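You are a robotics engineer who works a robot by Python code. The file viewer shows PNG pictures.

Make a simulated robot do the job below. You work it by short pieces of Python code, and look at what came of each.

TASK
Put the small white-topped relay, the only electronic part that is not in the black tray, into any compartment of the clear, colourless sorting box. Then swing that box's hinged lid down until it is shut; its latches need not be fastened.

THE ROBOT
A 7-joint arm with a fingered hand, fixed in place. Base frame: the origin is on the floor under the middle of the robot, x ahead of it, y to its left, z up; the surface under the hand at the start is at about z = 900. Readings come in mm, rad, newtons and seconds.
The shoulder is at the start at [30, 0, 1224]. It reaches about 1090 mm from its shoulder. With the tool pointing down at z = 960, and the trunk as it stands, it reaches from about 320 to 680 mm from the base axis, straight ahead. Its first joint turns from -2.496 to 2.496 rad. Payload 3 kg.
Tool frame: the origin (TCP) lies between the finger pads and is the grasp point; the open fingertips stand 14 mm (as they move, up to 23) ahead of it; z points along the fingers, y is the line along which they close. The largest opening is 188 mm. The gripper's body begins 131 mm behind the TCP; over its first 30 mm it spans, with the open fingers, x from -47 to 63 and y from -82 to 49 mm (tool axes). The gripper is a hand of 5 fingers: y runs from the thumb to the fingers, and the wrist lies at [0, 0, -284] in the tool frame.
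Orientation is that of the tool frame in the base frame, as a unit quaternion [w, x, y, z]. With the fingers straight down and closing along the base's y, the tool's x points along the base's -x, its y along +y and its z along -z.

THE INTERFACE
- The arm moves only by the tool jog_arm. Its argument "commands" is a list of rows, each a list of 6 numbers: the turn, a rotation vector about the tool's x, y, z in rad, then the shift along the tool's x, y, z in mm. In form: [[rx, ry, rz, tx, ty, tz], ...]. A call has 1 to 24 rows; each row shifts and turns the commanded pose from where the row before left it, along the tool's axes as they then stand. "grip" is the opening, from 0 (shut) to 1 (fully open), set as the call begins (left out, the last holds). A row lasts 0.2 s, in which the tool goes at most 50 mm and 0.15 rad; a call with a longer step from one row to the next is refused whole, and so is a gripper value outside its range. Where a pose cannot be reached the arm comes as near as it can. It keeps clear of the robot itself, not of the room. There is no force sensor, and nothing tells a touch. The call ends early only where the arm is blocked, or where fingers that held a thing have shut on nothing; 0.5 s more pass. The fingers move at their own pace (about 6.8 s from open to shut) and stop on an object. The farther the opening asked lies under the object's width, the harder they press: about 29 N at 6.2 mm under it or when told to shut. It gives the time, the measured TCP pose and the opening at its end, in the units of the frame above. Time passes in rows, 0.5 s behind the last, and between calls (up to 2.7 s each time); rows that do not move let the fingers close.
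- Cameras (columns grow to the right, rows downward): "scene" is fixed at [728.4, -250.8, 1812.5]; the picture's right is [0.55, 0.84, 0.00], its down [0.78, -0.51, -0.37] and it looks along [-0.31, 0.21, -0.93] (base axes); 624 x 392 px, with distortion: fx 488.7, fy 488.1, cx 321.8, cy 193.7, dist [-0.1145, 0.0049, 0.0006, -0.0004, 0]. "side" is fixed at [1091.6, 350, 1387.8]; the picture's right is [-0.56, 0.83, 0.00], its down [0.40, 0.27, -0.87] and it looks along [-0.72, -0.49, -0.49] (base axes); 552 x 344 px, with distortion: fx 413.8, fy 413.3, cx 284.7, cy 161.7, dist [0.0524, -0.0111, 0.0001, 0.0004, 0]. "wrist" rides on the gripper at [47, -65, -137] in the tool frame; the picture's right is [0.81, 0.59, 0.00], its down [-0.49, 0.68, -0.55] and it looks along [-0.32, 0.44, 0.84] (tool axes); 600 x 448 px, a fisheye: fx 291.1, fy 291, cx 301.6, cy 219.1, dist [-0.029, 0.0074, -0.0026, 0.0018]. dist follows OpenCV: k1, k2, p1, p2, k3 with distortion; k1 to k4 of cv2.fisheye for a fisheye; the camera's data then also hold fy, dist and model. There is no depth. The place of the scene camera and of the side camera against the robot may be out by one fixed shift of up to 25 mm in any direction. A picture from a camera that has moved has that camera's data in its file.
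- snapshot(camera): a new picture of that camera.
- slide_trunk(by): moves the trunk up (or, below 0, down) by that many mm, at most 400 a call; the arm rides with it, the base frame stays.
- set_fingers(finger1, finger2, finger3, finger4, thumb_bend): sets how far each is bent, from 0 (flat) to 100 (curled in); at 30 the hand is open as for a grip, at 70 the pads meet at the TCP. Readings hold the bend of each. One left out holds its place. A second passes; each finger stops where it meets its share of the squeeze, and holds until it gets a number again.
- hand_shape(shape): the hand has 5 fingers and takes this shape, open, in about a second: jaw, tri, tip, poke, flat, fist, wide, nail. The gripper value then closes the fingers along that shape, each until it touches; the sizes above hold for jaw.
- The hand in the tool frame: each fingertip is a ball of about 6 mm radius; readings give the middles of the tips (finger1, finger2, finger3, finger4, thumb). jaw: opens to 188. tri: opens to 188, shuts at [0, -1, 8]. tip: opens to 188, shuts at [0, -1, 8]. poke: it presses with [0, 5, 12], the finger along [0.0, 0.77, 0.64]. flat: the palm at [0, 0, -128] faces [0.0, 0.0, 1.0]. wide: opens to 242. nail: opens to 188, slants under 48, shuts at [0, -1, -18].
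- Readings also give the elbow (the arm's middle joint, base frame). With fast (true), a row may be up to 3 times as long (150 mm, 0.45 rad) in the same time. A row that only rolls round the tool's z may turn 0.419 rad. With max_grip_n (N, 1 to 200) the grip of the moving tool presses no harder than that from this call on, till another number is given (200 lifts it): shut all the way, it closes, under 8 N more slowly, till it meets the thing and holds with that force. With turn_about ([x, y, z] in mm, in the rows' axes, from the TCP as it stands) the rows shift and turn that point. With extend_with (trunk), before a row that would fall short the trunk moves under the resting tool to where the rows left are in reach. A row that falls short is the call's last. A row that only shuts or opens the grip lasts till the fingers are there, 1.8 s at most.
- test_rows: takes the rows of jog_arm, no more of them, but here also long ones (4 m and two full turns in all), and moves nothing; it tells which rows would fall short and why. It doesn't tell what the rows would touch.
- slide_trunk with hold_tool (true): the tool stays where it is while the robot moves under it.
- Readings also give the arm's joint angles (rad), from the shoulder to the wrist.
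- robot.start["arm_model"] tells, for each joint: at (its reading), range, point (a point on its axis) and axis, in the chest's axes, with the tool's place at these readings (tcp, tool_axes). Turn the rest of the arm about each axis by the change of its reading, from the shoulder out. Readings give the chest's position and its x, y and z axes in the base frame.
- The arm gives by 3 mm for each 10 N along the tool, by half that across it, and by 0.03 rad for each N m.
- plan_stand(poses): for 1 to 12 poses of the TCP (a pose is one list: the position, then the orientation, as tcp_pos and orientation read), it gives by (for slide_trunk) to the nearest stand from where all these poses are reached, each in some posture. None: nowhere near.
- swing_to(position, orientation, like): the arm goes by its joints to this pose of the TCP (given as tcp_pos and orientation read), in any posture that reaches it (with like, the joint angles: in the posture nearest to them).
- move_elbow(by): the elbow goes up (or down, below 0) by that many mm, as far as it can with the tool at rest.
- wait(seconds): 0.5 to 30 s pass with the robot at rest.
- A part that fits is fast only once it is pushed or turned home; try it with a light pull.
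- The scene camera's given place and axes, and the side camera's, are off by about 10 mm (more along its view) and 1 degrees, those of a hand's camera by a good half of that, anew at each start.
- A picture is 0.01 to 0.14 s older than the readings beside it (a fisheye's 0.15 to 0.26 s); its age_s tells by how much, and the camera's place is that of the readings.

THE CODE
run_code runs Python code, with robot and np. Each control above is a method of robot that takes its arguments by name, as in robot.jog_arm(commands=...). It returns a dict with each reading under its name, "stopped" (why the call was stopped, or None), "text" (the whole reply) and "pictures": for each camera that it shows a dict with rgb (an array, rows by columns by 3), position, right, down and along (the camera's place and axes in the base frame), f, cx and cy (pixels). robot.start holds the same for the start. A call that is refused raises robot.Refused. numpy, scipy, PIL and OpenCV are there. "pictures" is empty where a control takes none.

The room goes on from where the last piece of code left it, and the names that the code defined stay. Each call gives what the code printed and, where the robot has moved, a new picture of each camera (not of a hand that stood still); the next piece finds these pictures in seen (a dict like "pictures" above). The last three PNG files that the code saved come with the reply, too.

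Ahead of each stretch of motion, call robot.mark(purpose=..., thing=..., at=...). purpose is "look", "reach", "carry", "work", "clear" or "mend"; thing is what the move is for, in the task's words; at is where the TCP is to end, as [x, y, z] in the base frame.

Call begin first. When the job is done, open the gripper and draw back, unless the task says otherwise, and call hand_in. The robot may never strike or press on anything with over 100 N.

Request:
begin()

```text
The code runs in /workdir/runs/start0.
time: 0.0
tcp_pos: [432.0, -361.4, 1202.3]
orientation: [0.0, 0.001, 1.0, 0.0]
finger_gap: 188.0
shape: jaw
bend: [30.0, 30.0, 30.0, 30.0, 30.0]
fingertips: [[95.8, -31.1, 7.9], [58.4, 81.4, 8.7], [-59.1, 81.2, 8.3], [-94.8, -30.8, 8.1], [0.5, -100.2, 7.9]]
joint angles: [0.524, 0.267, 0.152, 0.227, -0.213, 0.471, -2.281]
elbow: [284.6, -235.1, 1596.0]
trunk travel left (down, up): [-333.0, 157.0]
chest position: [-0.8, 0.0, 1309.5]
chest axes: [[1.0, 0.0, 0.0], [0.0, 1.0, 0.0], [0.0, 0.0, 1.0]]
at 0 s; pictures: scene, wrist, side
```

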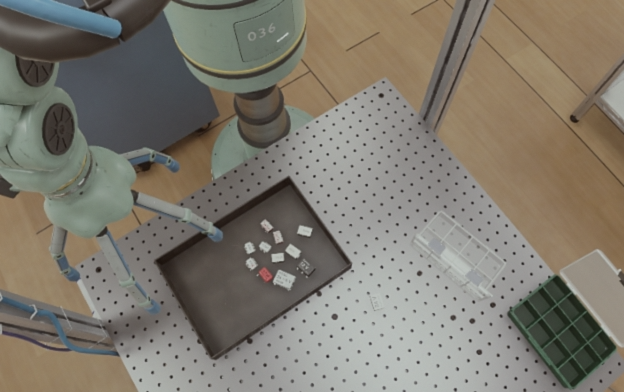

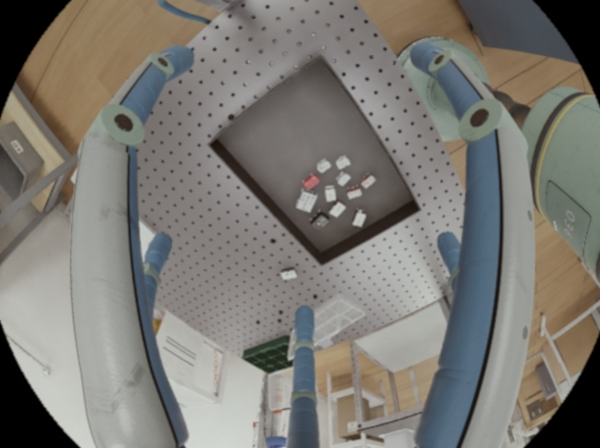

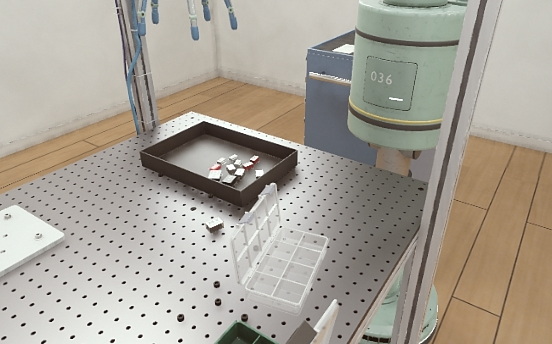

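```python
from PIL import Image
import cv2, json
S=robot.start
print(S.keys())
for k,p in S['pictures'].items():
    print(k,{a:(b if a!='rgb' else b.shape) for a,b in p.items()})
print(S['arm_model'])
def crop(p,box,sc,name):
    im=Image.fromarray(p['rgb'] if isinstance(p,dict) else p).crop(box)
    im=im.resize((im.width*sc,im.height*sc),Image.BICUBIC); im.save(name)
crop(S['pictures']['scene'],(350,190,530,330),6,'a.png')
crop(S['pictures']['side'],(190,170,350,330),6,'b.png')
crop(S['pictures']['wrist'],(240,240,390,380),6,'c.png')
```

```text
dict_keys(['stopped', 'text', 'time', 'tcp_pos', 'orientation', 'finger_gap', 'shape', 'bend', 'fingertips', 'joint angles', 'elbow', 'trunk travel left (down, up)', 'chest position', 'chest axes', 'pictures', 'arm_model'])
scene {'position': array([ 728.4, -250.8, 1812.5]), 'right': array([0.5493, 0.8356, 0.    ]), 'down': array([ 0.7752, -0.5096, -0.3734]), 'along': array([-0.312 ,  0.2051, -0.9277]), 'f': 488.7, 'cx': 321.8, 'cy': 193.7, 'fy': 488.1, 'dist': array([-0.1145,  0.0049,  0.0006, -0.0004,  0.    ]), 'model': 'radial', 'age_s': 0.018, 'rgb': (392, 624, 3)}
wrist {'position': array([ 384.7, -423.7, 1338.5]), 'right': array([-0.8089,  0.5878, -0.0017]), 'down': array([0.4919, 0.6785, 0.5456]), 'along': array([ 0.3218,  0.4406, -0.838 ]), 'f': 291.1, 'cx': 301.6, 'cy': 219.1, 'fy': 291.0, 'dist': array([-0.029 ,  0.0074, -0.0026,  0.0018]), 'model': 'fisheye', 'age_s': 0.231, 'rgb': (448, 600, 3)}
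side {'position': array([1091.6,  350. , 1387.8]), 'right': array([-0.5585,  0.8295,  0.    ]), 'down': array([ 0.4048,  0.2726, -0.8728]), 'along': array([-0.724 , -0.4875, -0.4881]), 'f': 413.8, 'cx': 284.7, 'cy': 161.7, 'fy': 413.3, 'dist': array([ 0.0524, -0.0111,  0.0001,  0.0004,  0.    ]), 'model': 'radial', 'age_s': 0.036, 'rgb': (344, 552, 3)}
{'at': [0.52377, 0.26634, 0.15219, 0.22742, -0.21328, 0.47089, -2.28202], 'range': [[-2.46091, 2.46091], [-0.41888, 0.64577], [-0.62832, 0.62832], [-0.29671, 0.64577], [-2.86234, 2.86234], [-0.68068, 0.68068], [-3.00197, 3.00197]], 'point': [[30.0, 0.0, -85.0], [70.5, -23.4, 110.7], [140.7, -74.5, 194.7], [285.8, -235.0, 285.6], [331.2, -274.1, 276.1], [431.3, -360.4, 177.6], [431.4, -360.4, 117.6]], 'axis': [[0.0, 0.0, -1.0], [1.5006, 2.5977, 0.0], [1.2077, -0.6976, -1.4335], [2.653, 2.8744, 0.8363], [0.7481, -0.6447, -0.1572], [1.9586, 2.2724, 0.0002], [0.0004, -0.0003, -1.0]], 'slides': [False, False, False, False, False, False, False], 'tcp': [431.4, -360.4, -106.3], 'tool_axes': [[-1.0, 0.0001, -0.0004], [0.0001, 1.0, -0.0003], [0.0004, -0.0003, -1.0]]}
at 0 s; pictures: a.png, b.png, c.png
```

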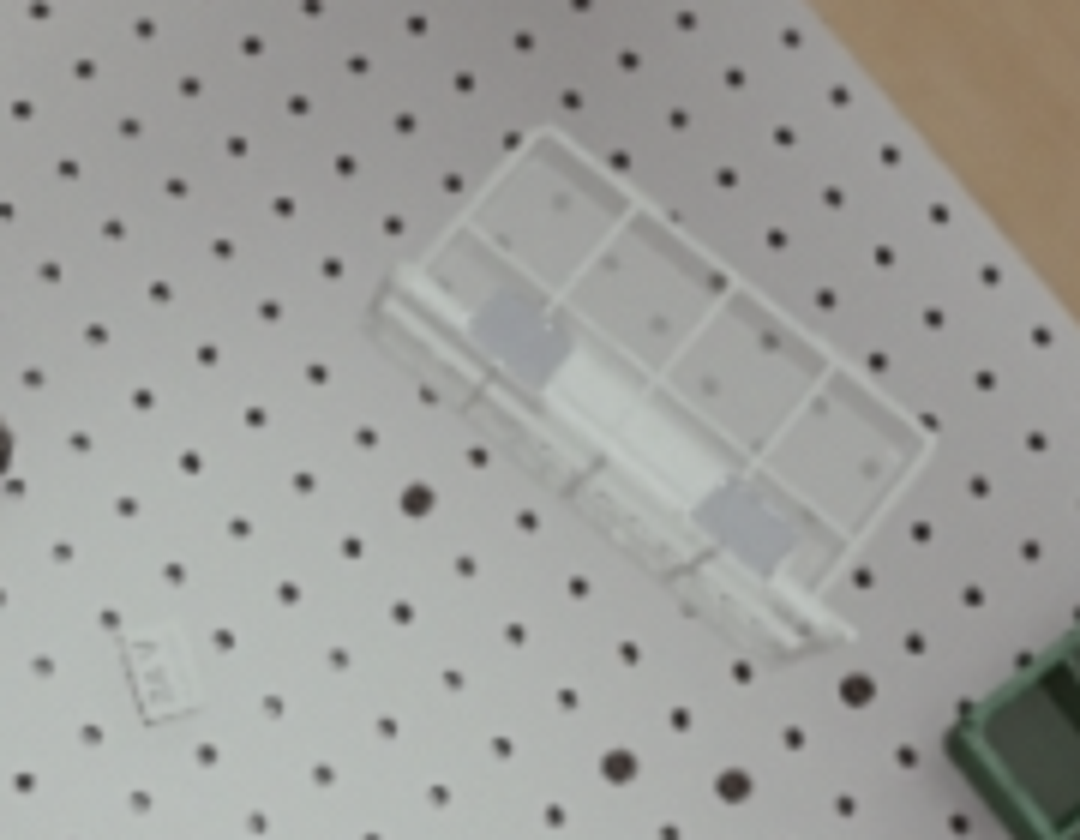

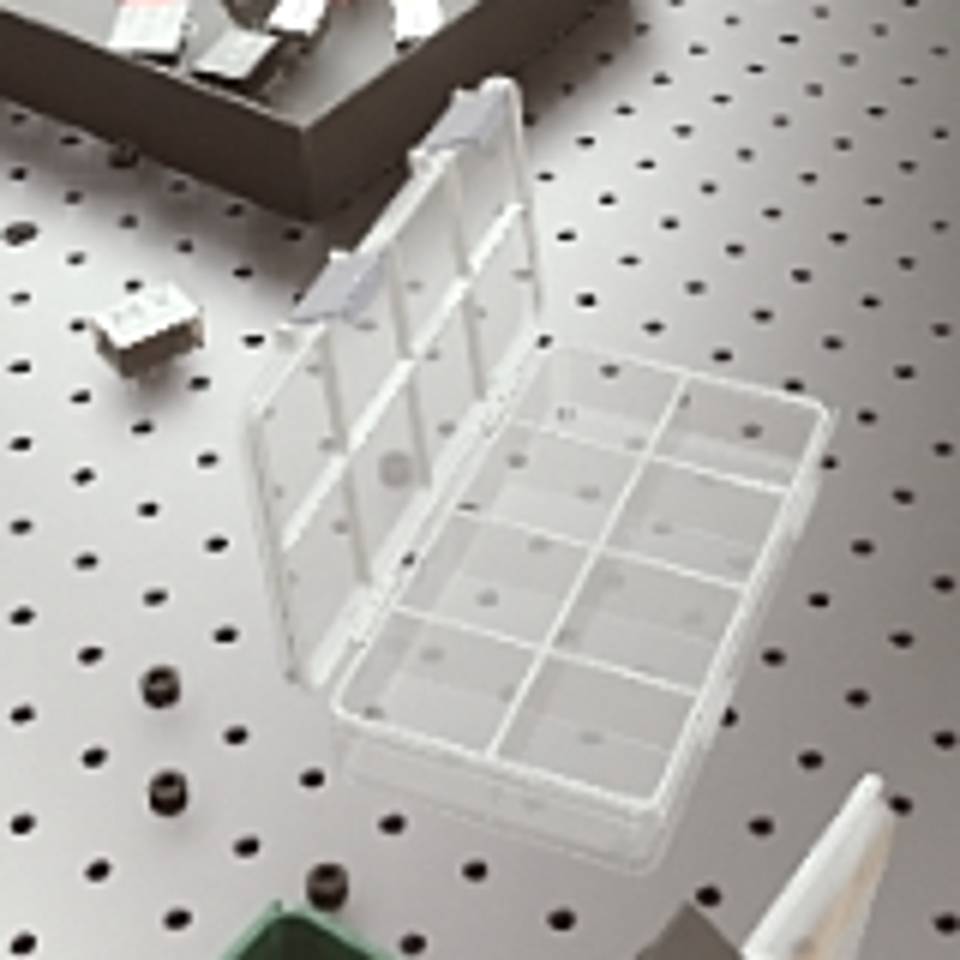

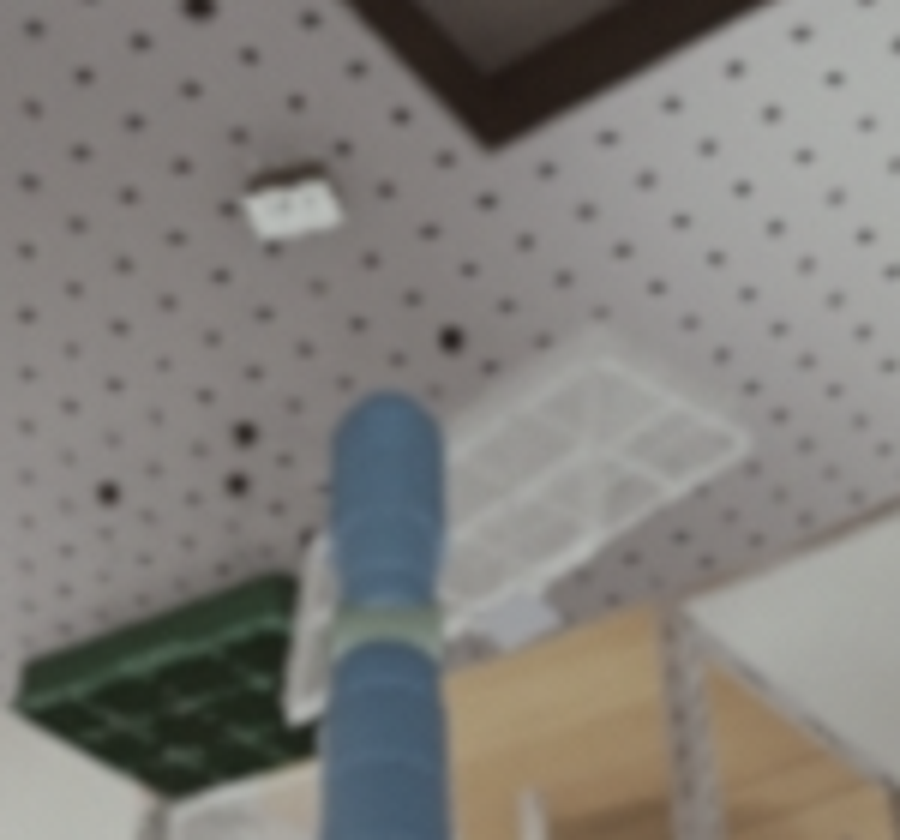

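```python
from scipy.spatial.transform import Rotation as Rot
from scipy.optimize import least_squares
from scipy import ndimage as ndi
def K(p): return np.array([[p['f'],0,p['cx']],[0,p['fy'],p['cy']],[0,0,1.]])
def RC(p):
    R=np.array([p['right'],p['down'],p['along']]).T
    U,_,V=np.linalg.svd(R); return U@V
def proj(p,X):
    X=np.atleast_2d(np.array(X,float)); Xc=(X-p['position'])@RC(p)
    if p['model']=='fisheye':
        r=np.hypot(Xc[:,0],Xc[:,1]); th=np.arctan2(r,Xc[:,2]); d=p['dist']
        td=th*(1+d[0]*th**2+d[1]*th**4+d[2]*th**6+d[3]*th**8)
        s=td/np.maximum(r,1e-9)
        return np.c_[p['f']*Xc[:,0]*s+p['cx'],p['fy']*Xc[:,1]*s+p['cy']]
    return cv2.projectPoints(Xc.reshape(-1,1,3),np.zeros(3),np.zeros(3),K(p),np.array(p['dist']))[0].reshape(-1,2)
def ray(p,uv):
    uv=np.atleast_2d(np.array(uv,float))
    if p['model']=='fisheye':
        x=(uv[:,0]-p['cx'])/p['f']; y=(uv[:,1]-p['cy'])/p['fy']; td=np.hypot(x,y); th=td.copy(); d=p['dist']
        for _ in range(30): th=td/(1+d[0]*th**2+d[1]*th**4+d[2]*th**6+d[3]*th**8)
        v=np.c_[np.sin(th)*x/np.maximum(td,1e-9),np.sin(th)*y/np.maximum(td,1e-9),np.cos(th)]
    else:
        n=cv2.undistortPointsIter(uv.reshape(-1,1,2),K(p),np.array(p['dist']),None,None,(3,50,1e-9)).reshape(-1,2)
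        v=np.c_[n,np.ones(len(n))]; v/=np.linalg.norm(v,axis=1)[:,None]
    return v@RC(p).T
def onz(p,uv,z):
    d=ray(p,uv); t=(z-p['position'][2])/d[:,2]; return p['position']+d*t[:,None]
def tri(obs):
    A=np.zeros((3,3));b=np.zeros(3)
    for p,uv in obs:
        d=ray(p,uv)[0]; M=np.eye(3)-np.outer(d,d); A+=M; b+=M@p['position']
    X=np.linalg.solve(A,b)
    return X,[np.round(proj(p,X)[0]-uv,1) for p,uv in obs]
def rect(p,x0,x1,y0,y1,z,res=1.):
    xs=np.arange(x0,x1,res); ys=np.arange(y0,y1,res)
    XX,YY=np.meshgrid(xs,ys,indexing='ij')
    uv=proj(p,np.c_[XX.ravel(),YY.ravel(),np.full(XX.size,z)]).astype(np.float32)
    return cv2.remap(p['rgb'],uv[:,0].reshape(XX.shape),uv[:,1].reshape(XX.shape),cv2.INTER_CUBIC)
P0=S['pictures']
for k,n in zip(['scene','side','wrist'],'abc'):
    Image.fromarray(rect(P0[k],200,900,-500,400,900,0.8)).save(n+'.png')
print(tri([(P0['scene'],(376.5,302)),(P0['side'],(214.3,222)),(P0['wrist'],(288.5,274.5))]))
```

```text
(array([655.96500515, -96.12483872, 912.23888489]), [array([-5.9,  1.4]), array([1.7, 3.1]), array([0.4, 4.5])])
at 0 s; pictures: a.png, b.png, c.png
```

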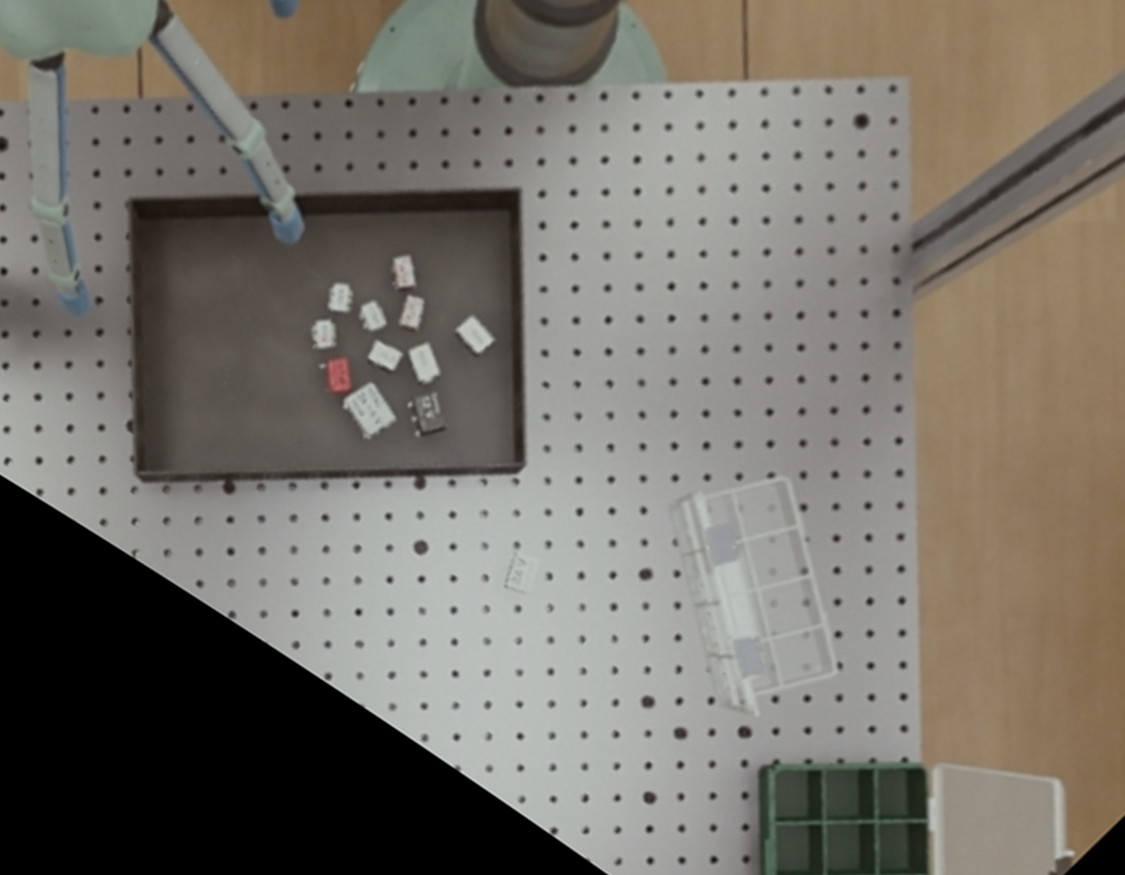

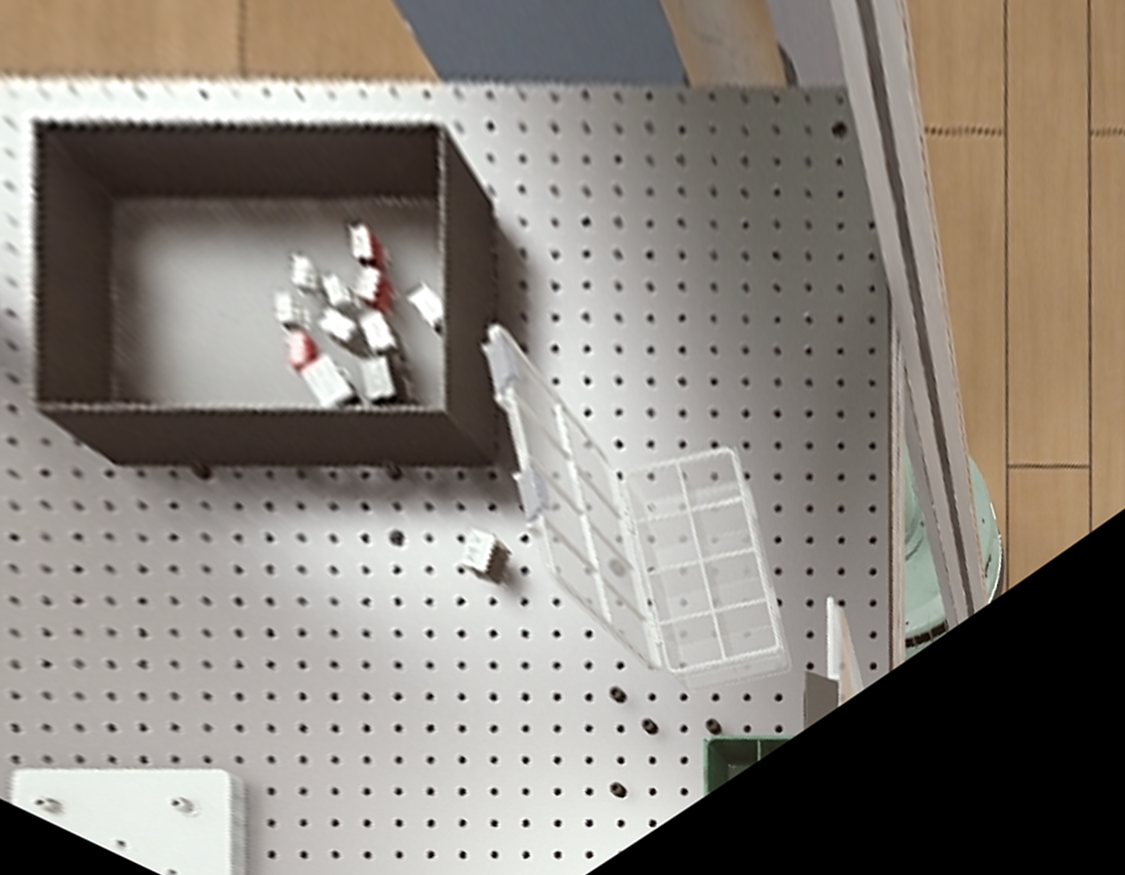

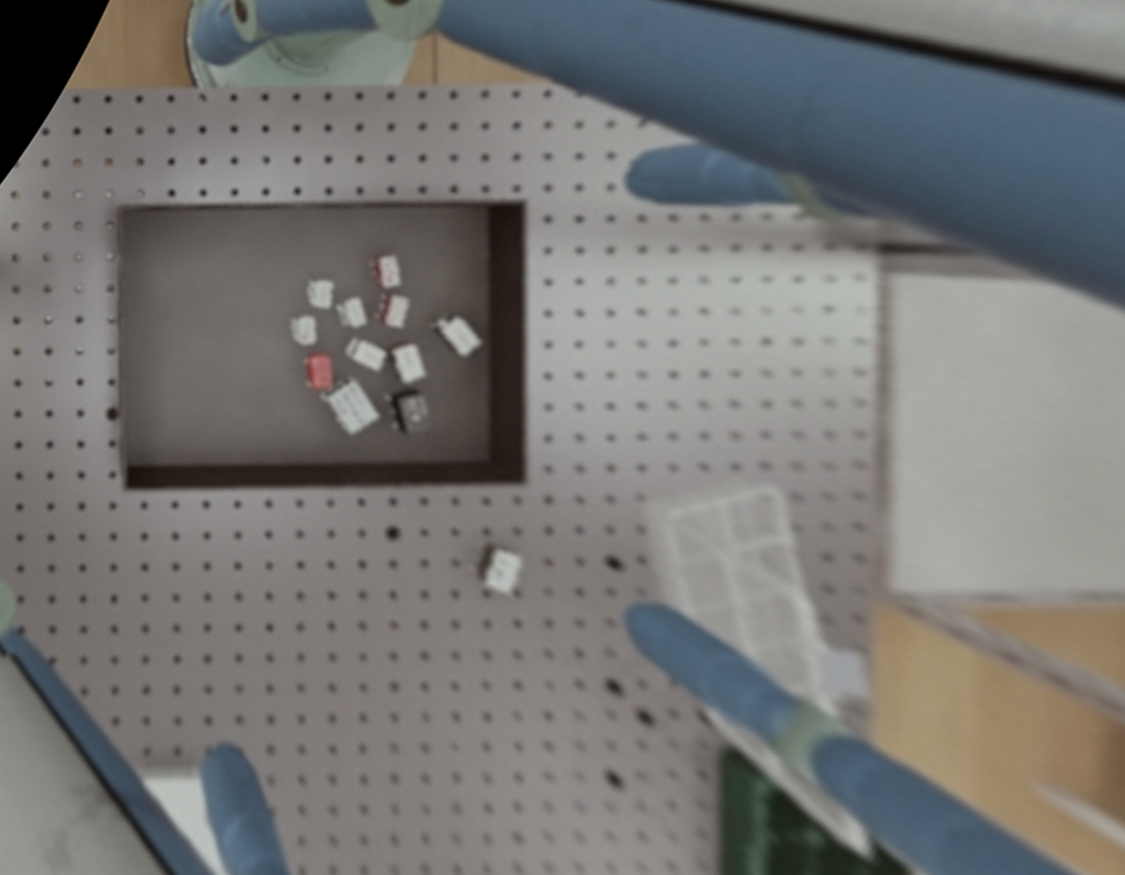

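```python
def blobs(rgb,s1=1.0,s2=3.0,thr=0.10):
    g=np.log(rgb.astype(float).mean(2)+10)
    d=ndi.gaussian_filter(g,s2)-ndi.gaussian_filter(g,s1)
    m=(d==ndi.maximum_filter(d,5))&(d>thr)
    out=[]
    for r,c in zip(*np.nonzero(m)):
        if r<3 or c<3 or r>g.shape[0]-4 or c>g.shape[1]-4: continue
        dxx=d[r,c+1]+d[r,c-1]-2*d[r,c]; dyy=d[r+1,c]+d[r-1,c]-2*d[r,c]; dxy=(d[r+1,c+1]+d[r-1,c-1]-d[r+1,c-1]-d[r-1,c+1])/4
        H=np.array([[dxx,dxy],[dxy,dyy]]); e=np.linalg.eigvalsh(H)
        if e[1]>=0 or e[0]/e[1]>5: continue
        o=-np.linalg.solve(H,[(d[r,c+1]-d[r,c-1])/2,(d[r+1,c]-d[r-1,c])/2])
        if abs(o).max()<1: out.append([c+o[0],r+o[1]])
    return np.array(out)
def withpose(p,pos,R):
    q=dict(p); q['position']=np.array(pos,float); q['right'],q['down'],q['along']=R[:,0],R[:,1],R[:,2]; return q
def fitgrid(p,org,z=900,thr=0.06,s1=1.,s2=3.,c0=(0,0),radii=(60,100,150,220,300,400,600),verbose=True):
    B=blobs(p['rgb'],s1,s2,thr)
    q=withpose(p,p['position']-np.array([org[0],org[1],z]),RC(p))
    q0=q
    for rad in radii:
        d=ray(q,B); G=onz(q,B,0); N=np.round(G/25)*25
        ok=(d[:,2]<-0.2)&(np.linalg.norm(G[:,:2]-c0,axis=1)<rad)&(np.linalg.norm(G-N,axis=1)<(6 if rad<=100 else 3.5))&(N[:,0]>=-350)&(N[:,1]<=375)&(N[:,1]>=-350)
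        def f(x,full=True):
            qq=withpose(p,q0['position']+x[:3],Rot.from_rotvec(x[3:]).as_matrix()@RC(q0))
            r=(proj(qq,N[ok])-B[ok]).ravel()
            return np.r_[r,x[:3]/50,x[3:]/0.05] if full else (qq,r)
        s=least_squares(f,np.zeros(6),loss='soft_l1',f_scale=0.3,x_scale=[1,1,1,.001,.001,.001])
        q,r=f(s.x,False)
    e=np.linalg.norm(r.reshape(-1,2),axis=1)
    if verbose: print(ok.sum(),'med',np.median(e).round(3),np.round(s.x[:3],1),np.degrees(s.x[3:]).round(2))
    g=e<0.8
    return q,N[ok][g],B[ok][g]
G0={}
for k,(c,r) in dict(scene=(421,547),side=(397,538),wrist=(392,533)).items():
    org=(200+.8*r,-500+.8*c); print(k,org)
    G0[k]=fitgrid(P0[k],org)
    q=G0[k][0]; R=RC(P0[k])@RC(q).T
    print(' cam in grid',q['position'].round(1),' grid origin in base',(P0[k]['position']-R@q['position']).round(1), (P0[k]['position']-q['position']).round(1))
crop(P0['scene'],(20,130,240,330),5,'a.png')
crop(P0['side'],(125,0,255,60),8,'b.png')
crop(P0['wrist'],(0,0,600,448),2,'c.png')
```

```text
scene (637.6, -163.2)
452 med 0.106 [ -7.   11.8 -13.7] [-0.75 -0.25 -1.15]
 cam in grid [ 83.8 -75.8 898.8]  grid origin in base [ 639.1 -164.9  915.2] [ 644.6 -175.   913.7]
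side (630.4000000000001, -182.39999999999998)
472 med 0.139 [ -4.9 -10.7  -0.5] [ 0.41 -0.14 -0.15]
 cam in grid [456.3 521.7 487.3]  grid origin in base [ 635.5 -176.4  905.3] [ 635.3 -171.7  900.5]
wrist (626.4000000000001, -186.39999999999998)
439 med 0.141 [-9.3  0.6 -2. ] [ 0.11 -0.74 -0.72]
 cam in grid [-251.  -236.7  436.5]  grid origin in base [ 627.1 -184.8  898.3] [ 635.7 -187.   902. ]
at 0 s; pictures: a.png, b.png, c.png
```

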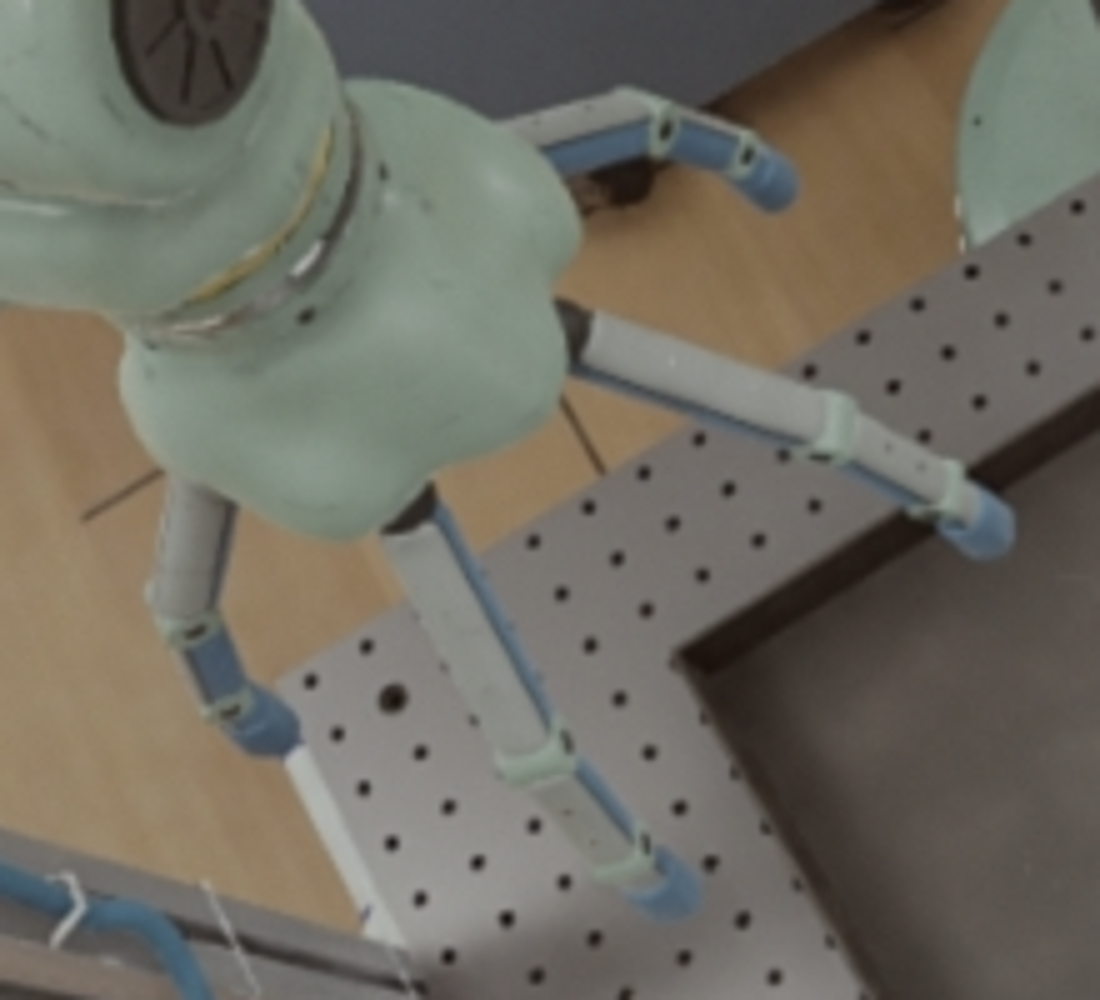

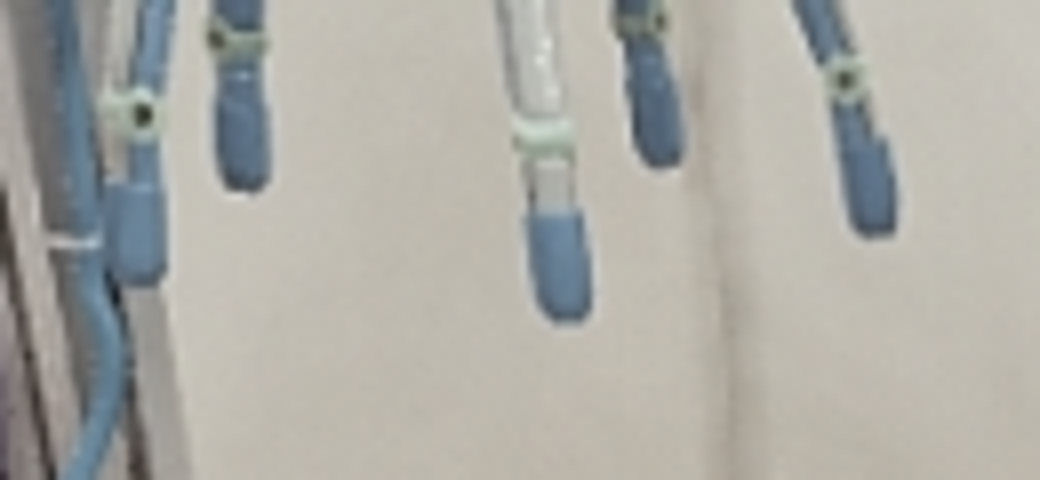

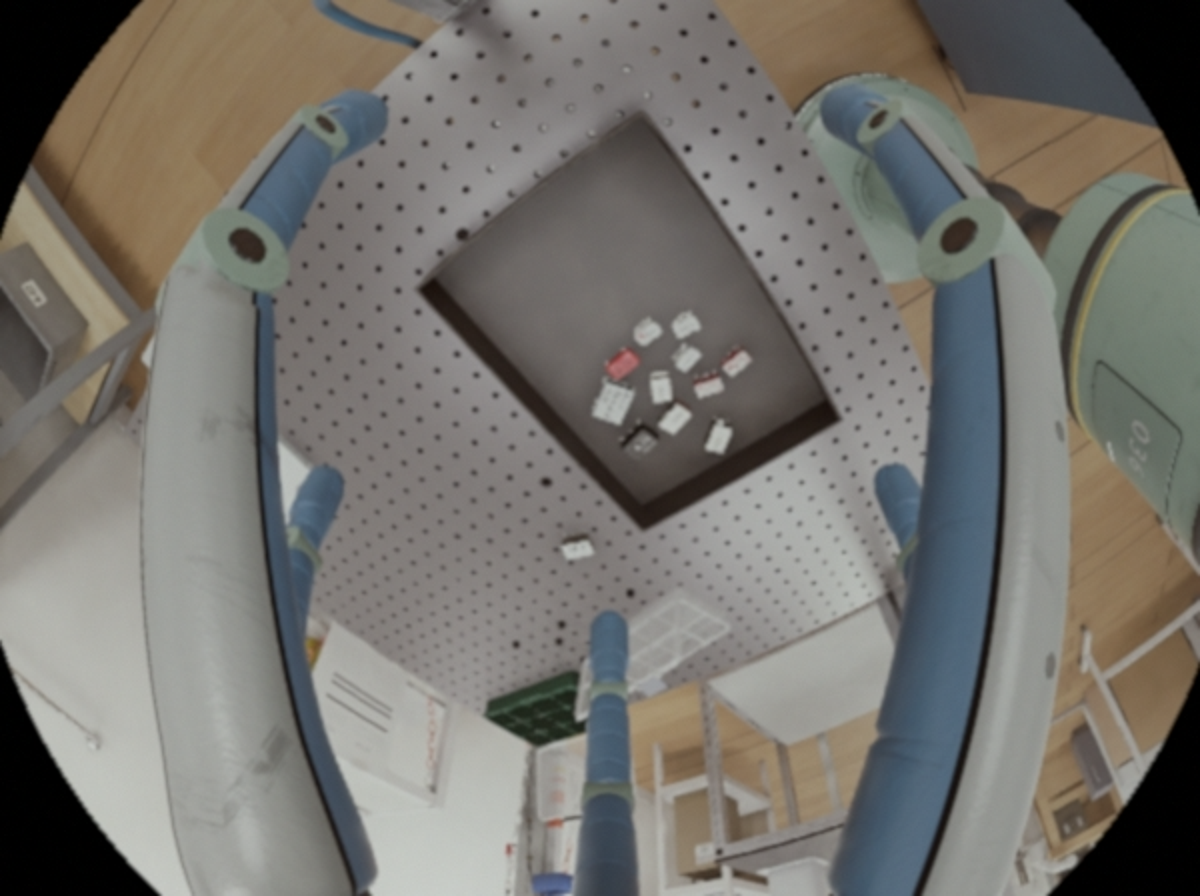

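```python
def Rq(q): return Rot.from_quat([q[1],q[2],q[3],q[0]]).as_matrix()
def tips(r): return np.array(r['tcp_pos'])+np.array(r['fingertips'])@Rq(r['orientation']).T
def U(uv,o,sc): return (np.array(uv)+.5)/sc-.5+np.array(o)
gs,gd,gw=G0['scene'][0],G0['side'][0],G0['wrist'][0]
sc={1:(775,187),2:(985,528),3:(668,888),4:(272,728)}
sd={3:(140,262),4:(245,168),2:(566,297),0:(660,147),1:(873,215)}
sw={4:(362,115),0:(843,108),3:(326,483),1:(893,481),2:(609,628)}
T=tips(S)
for i in range(5):
    o=[(gd,U(sd[i],(125,0),8)),(gw,U(sw[i],(0,0),2))]
    if i in sc:o.append((gs,U(sc[i],(20,130),5)))
    X,e=tri(o); print(i,(T[i]-X).round(1),e)
# averaged pictures
AV={}
for k in ['scene','side','wrist']:
    ims=[robot.snapshot(camera=k)['pictures'][k]['rgb'].astype(float) for _ in range(6)]
    print(k,np.abs(ims[0]-ims[1]).mean())
    AV[k]=np.mean(ims,0)
def cropn(a,box,sc,name,lo=0.5,hi=99.8):
    a=(a['rgb'] if isinstance(a,dict) else a).astype(np.float32)[box[1]:box[3],box[0]:box[2]]
    a=cv2.resize(a,None,fx=sc,fy=sc,interpolation=cv2.INTER_CUBIC)
    l,h=np.percentile(a,[lo,hi]); a=np.clip((a-l)/(h-l),0,1)*255
    Image.fromarray(a.astype(np.uint8)).save(name); return a.astype(np.uint8)
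cropn(AV['scene'],(360,285,395,320),24,'a.png',5)
cropn(AV['side'],(198,208,233,243),24,'b.png')
_=cropn(AV['wrist'],(272,258,307,293),24,'c.png')
```

```text
0 [ 634.7 -187.2  899.4] [array([-0.1,  0. ]), array([0.4, 0.1])]
1 [ 634.9 -188.7  898.3] [array([0.2, 0.1]), array([-1. ,  0.5]), array([-0.4, -0.2])]
2 [ 634.  -189.3  898.3] [array([-0. , -0.1]), array([-0.3, -0.4]), array([ 0.2, -0.1])]
3 [ 633.8 -188.1  898.7] [array([ 0.1, -0.1]), array([-0.4, -0.5]), array([ 0.3, -0. ])]
4 [ 633.7 -187.3  899.1] [array([0.1, 0.2]), array([-0.6,  0.8]), array([-0.4, -0.2])]
scene 0.8006729133961277
side 0.8416856252106505
wrist 4.924603174603175
at 0 s; pictures: a.png, b.png, c.png
```

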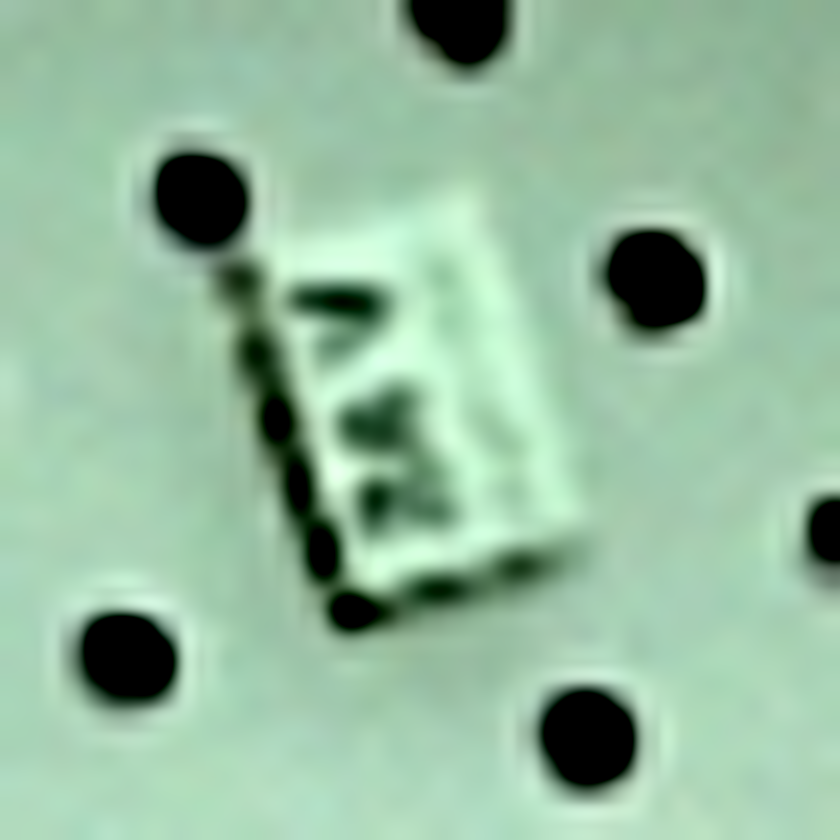

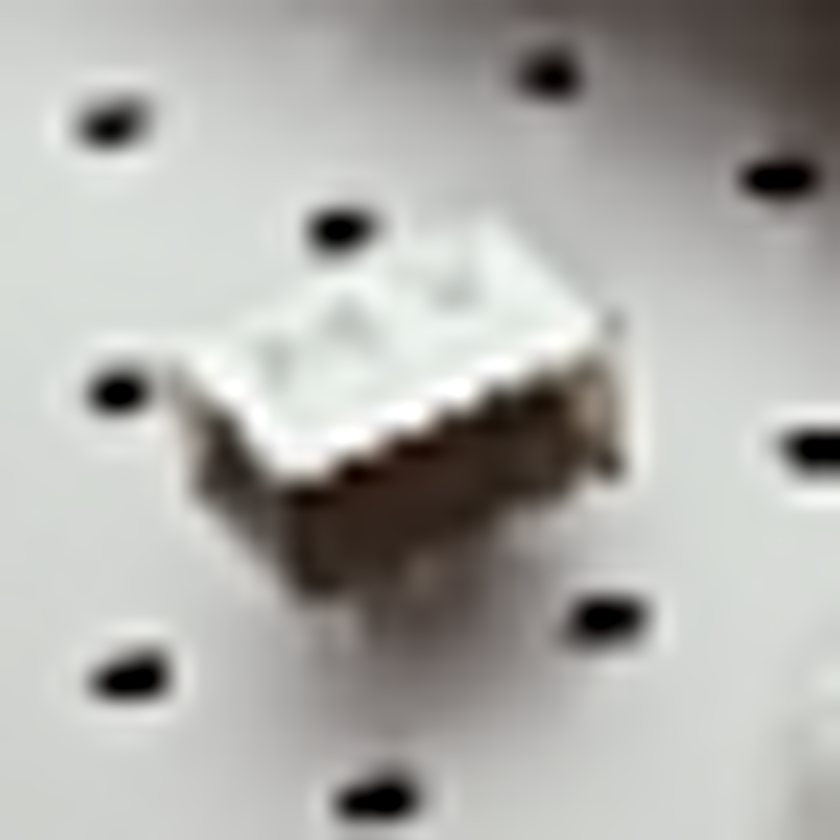

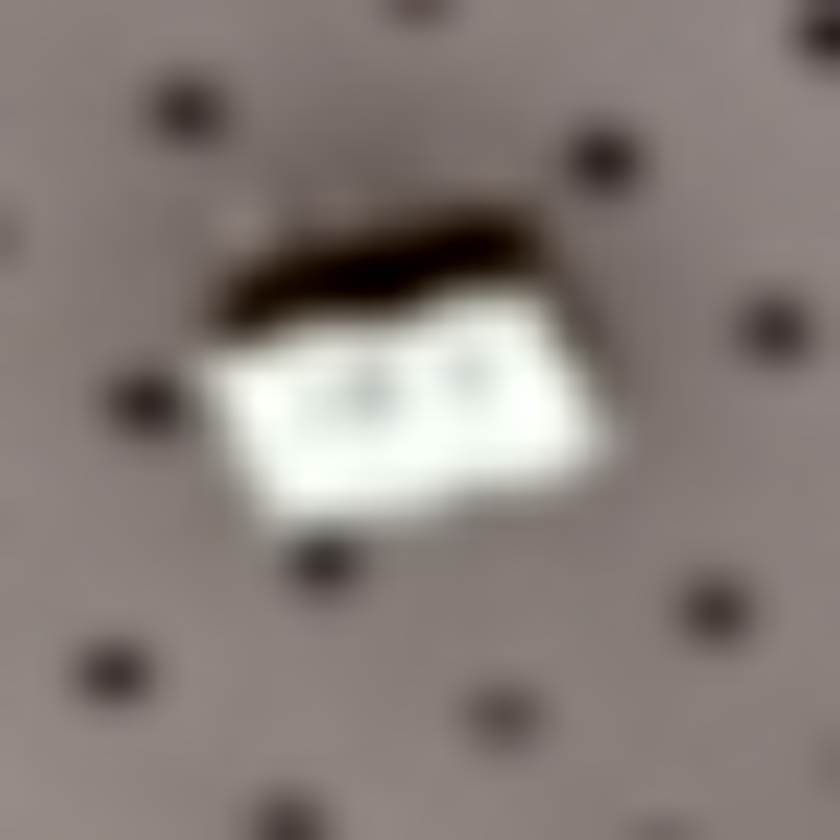

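```python
ORG=np.array([634.3,-188,899.3])
def tobase(q): return withpose(q,q['position']+ORG,RC(q))
cs,cd,cw=tobase(gs),tobase(gd),tobase(gw)
a=[(258,250),(478,188),(590,530),(365,592)];b=[(490,212),(612,332),(288,487),(172,355)];c=[(535,280),(622,462),(270,540),(195,360)]
RL=[]
for i in range(4):
    X,e=tri([(cs,U(a[i],(360,285),24)),(cd,U(b[i],(198,208),24)),(cw,U(c[i],(272,258),24))]); RL.append(X); print(X.round(1),e)
RL=np.array(RL); print(RL.mean(0),[np.linalg.norm(RL[i]-RL[i-1]).round(1) for i in range(4)])
l=RL[2]+RL[3]-RL[0]-RL[1]; print(np.degrees(np.arctan2(l[1],l[0])))
for z in [899,902,904,906]: print(z,(proj(cd,[*RL[2,:2],z])[0]-(198,208)+.5)*24)
cropn(AV['scene'],(405,200,515,310),10,'a.png',5)
cropn(AV['side'],(220,175,340,325),8,'b.png',8)
_=cropn(AV['wrist'],(280,285,380,365),10,'c.png')
```

```text
[ 640.3 -114.9  913.6] [array([-0.8, -0.2]), array([0.2, 0.5]), array([-0.3,  0.6])]
[646.3 -96.9 914.8] [array([ 0.1, -0.7]), array([ 0.3, -0. ]), array([-0.8, -0.2])]
[ 673.9 -105.9  915. ] [array([0.6, 0.5]), array([-0.2, -0.4]), array([ 0.5, -0.4])]
[ 667.1 -123.8  914. ] [array([-0.4,  0.6]), array([-0.1,  0.1]), array([0.7, 0.3])]
[ 656.87804676 -110.37582833  914.36166493] [np.float64(28.3), np.float64(19.1), np.float64(29.0), np.float64(19.2)]
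-18.23645984630523
899 [300.54683967 644.517041  ]
902 [297.291298   613.35946117]
904 [295.11305968 592.52226265]
906 [292.92848361 571.63241877]
at 0 s; pictures: a.png, b.png, c.png
```

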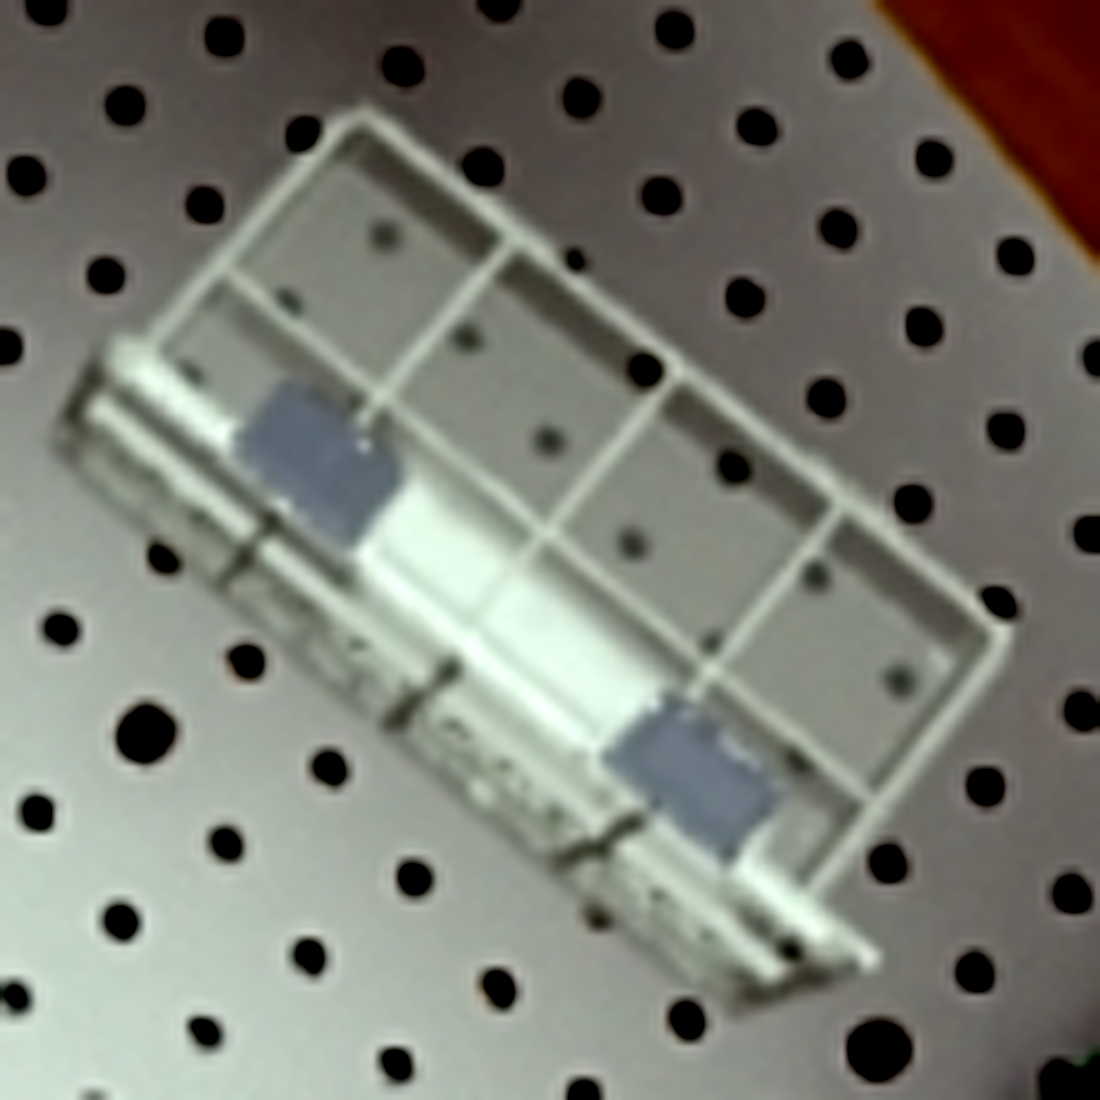

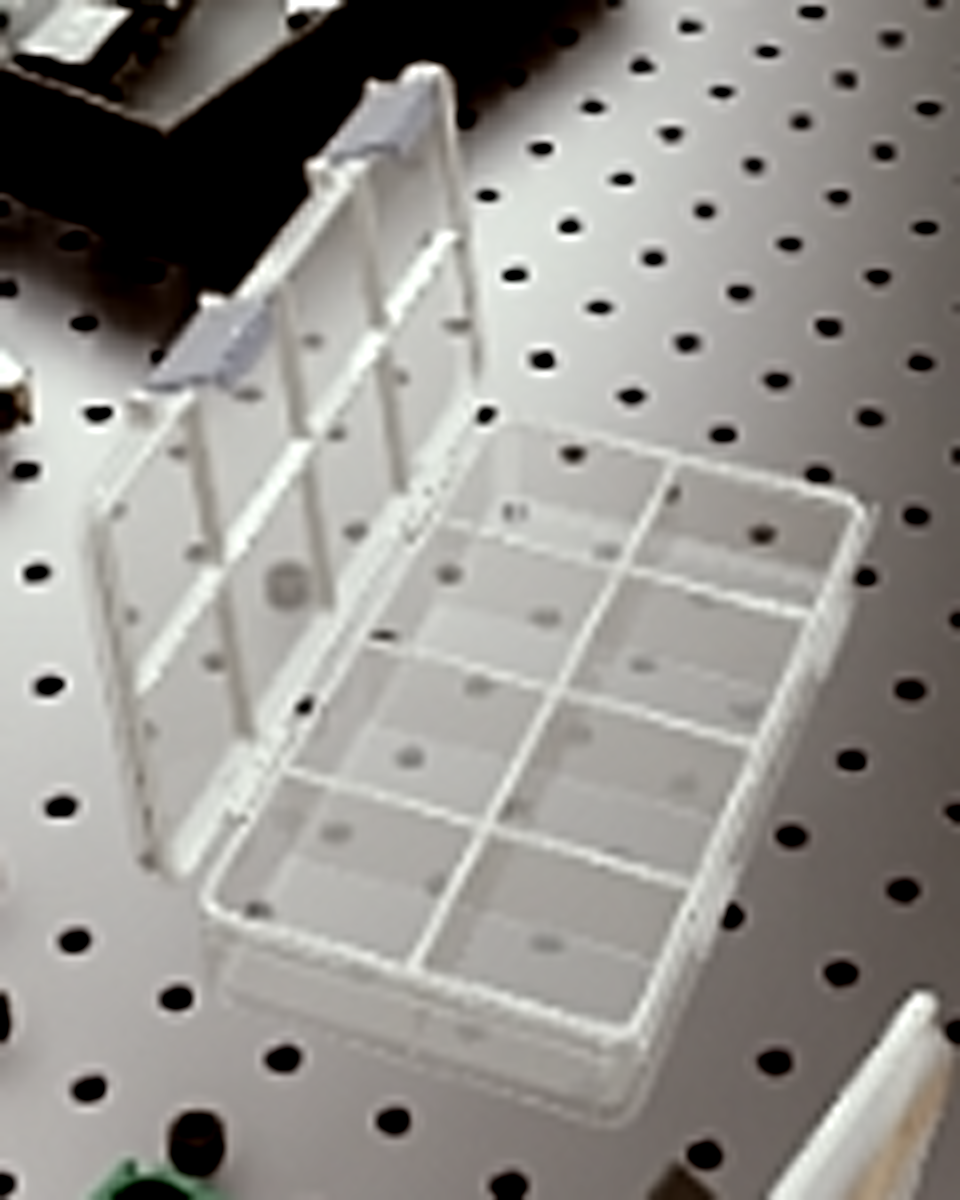

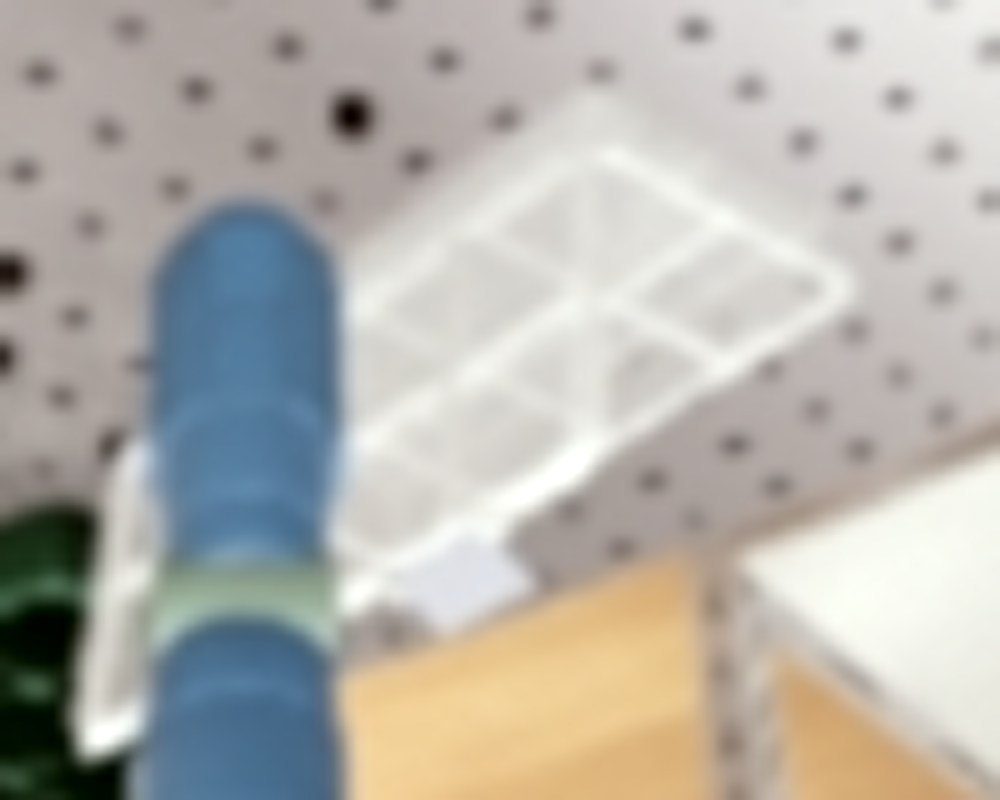

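```python
pts={'front0':((360,108),(872,500)),'front1':((518,238),(815,615)),'front2':((678,370),(760,745)),'front3':((843,500),(697,888)),'front4':((1012,632),(630,1042)),
'mid0':((222,265),(675,456)),'mid1':((382,398),(620,567)),'mid2':((545,530),(557,690)),'mid3':((711,668),(488,826)),'mid4':((877,808),(413,970)),
'lidtop0':((120,345),(432,65)),'lidtop4':((880,955),(92,505)),
'latch0a':((290,380),(445,90)),'latch0b':((408,470),(400,155)),'latch1a':((668,693),(285,305)),'latch1b':((787,792),(235,385)),
'latch0a_':((230,443),(378,88)),'latch1b_':((728,865),(145,385))}
BX={}
for n,(a,b) in pts.items():
    X,e=tri([(cs,U(a,(405,200),10)),(cd,U(b,(220,175),8))]); BX[n]=X; print(n,X.round(1),e)
zr=np.mean([BX['mid%d'%i][2] for i in range(5)])
for n,uv in dict(back0=(490,412),back4=(203,905),back3=(280,768),back2=(362,642)).items(): BX[n]=onz(cd,U(uv,(220,175),8),zr)[0]; print(n,BX[n].round(1))
ub=BX['mid4']-BX['mid0']+BX['front4']-BX['front0']; ub[2]=0; ub/=np.linalg.norm(ub); vb=np.cross([0,0,1],ub); Cb=BX['mid2'].copy(); Cb[2]=0
print(np.degrees(np.arctan2(ub[1],ub[0])))
RB=np.c_[ub,vb,[0,0,1]]
for n,X in BX.items(): print(n,((X-Cb)@RB).round(1))
```

```text
front0 [589.3  89.8 925.3] [array([ 0.1, -0.4]), array([-0.4,  0.2])]
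front1 [627.   97.6 925.3] [array([ 0. , -0.2]), array([-0.2,  0.1])]
front2 [664.2 106.4 924.2] [array([ 0. , -0.2]), array([-0.2,  0.1])]
front3 [701.8 115.3 923.8] [array([-0. ,  0.1]), array([ 0.1, -0. ])]
front4 [739.4 124.4 924.7] [array([-0. ,  0.2]), array([ 0.2, -0.1])]
mid0 [599.2  47.7 925.1] [array([-0. ,  0.1]), array([ 0.1, -0. ])]
mid1 [636.3  56.6 924.6] [array([ 0. , -0.2]), array([-0.2,  0.1])]
mid2 [673.6  65.5 924.3] [array([ 0. , -0.1]), array([-0.1,  0. ])]
mid3 [711.3  74.4 923.9] [array([ 0. , -0.2]), array([-0.2,  0.1])]
mid4 [748.6  82.9 924.5] [array([ 0. , -0.5]), array([-0.6,  0.2])]
lidtop0 [ 612.4   -6.7 1013.3] [array([-0. ,  0.1]), array([ 0.1, -0. ])]
lidtop4 [ 764.5   29.8 1017.8] [array([-0. ,  0.1]), array([ 0.1, -0. ])]
latch0a [ 633.8   10.2 1024.1] [array([ 0.1, -0.7]), array([-0.7,  0.3])]
latch0b [ 657.2   16.3 1023.9] [array([ 0.1, -0.5]), array([-0.5,  0.2])]
latch1a [ 710.2   27.8 1024.8] [array([ 0.1, -1. ]), array([-1. ,  0.4])]
latch1b [ 733.6   33.8 1024.1] [array([ 0.1, -1.3]), array([-1.4,  0.5])]
latch0a_ [ 636.5   -4.1 1021. ] [array([ 0.1, -0.5]), array([-0.4,  0.2])]
latch1b_ [ 738.    18.5 1020.8] [array([ 0. , -0.5]), array([-0.6,  0.2])]
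back0 [608.7   5.4 924.5]
back4 [756.7  42.6 924.5]
back3 [721.4  33.2 924.5]
back2 [684.2  25.5 924.5]
13.112355621868955
front0 [-76.6  42.8 925.3]
front1 [-38.1  41.9 925.3]
front2 [2.000e-01 4.190e+01 9.242e+02]
front3 [ 38.8  42.1 923.8]
front4 [ 77.5  42.4 924.7]
mid0 [-7.650e+01 -5.000e-01  9.251e+02]
mid1 [-3.830e+01 -2.000e-01  9.246e+02]
mid2 [  0.    0.  924.3]
mid3 [3.870e+01 1.000e-01 9.239e+02]
mid4 [ 7.700e+01 -1.000e-01  9.245e+02]
lidtop0 [ -76.   -56.5 1013.3]
lidtop4 [  80.5  -55.4 1017.8]
latch0a [ -51.3  -44.9 1024.1]
latch0b [ -27.1  -44.2 1023.9]
latch1a [  27.1  -45.1 1024.8]
latch1b [  51.2  -44.5 1024.1]
latch0a_ [ -51.9  -59.4 1021. ]
latch1b_ [  52.1  -60.4 1020.8]
back0 [-76.8 -43.9 924.5]
back4 [ 75.8 -41.2 924.5]
back3 [ 39.2 -42.3 924.5]
back2 [  1.3 -41.4 924.5]
at 0 s; pictures: none, as the robot has not moved
```

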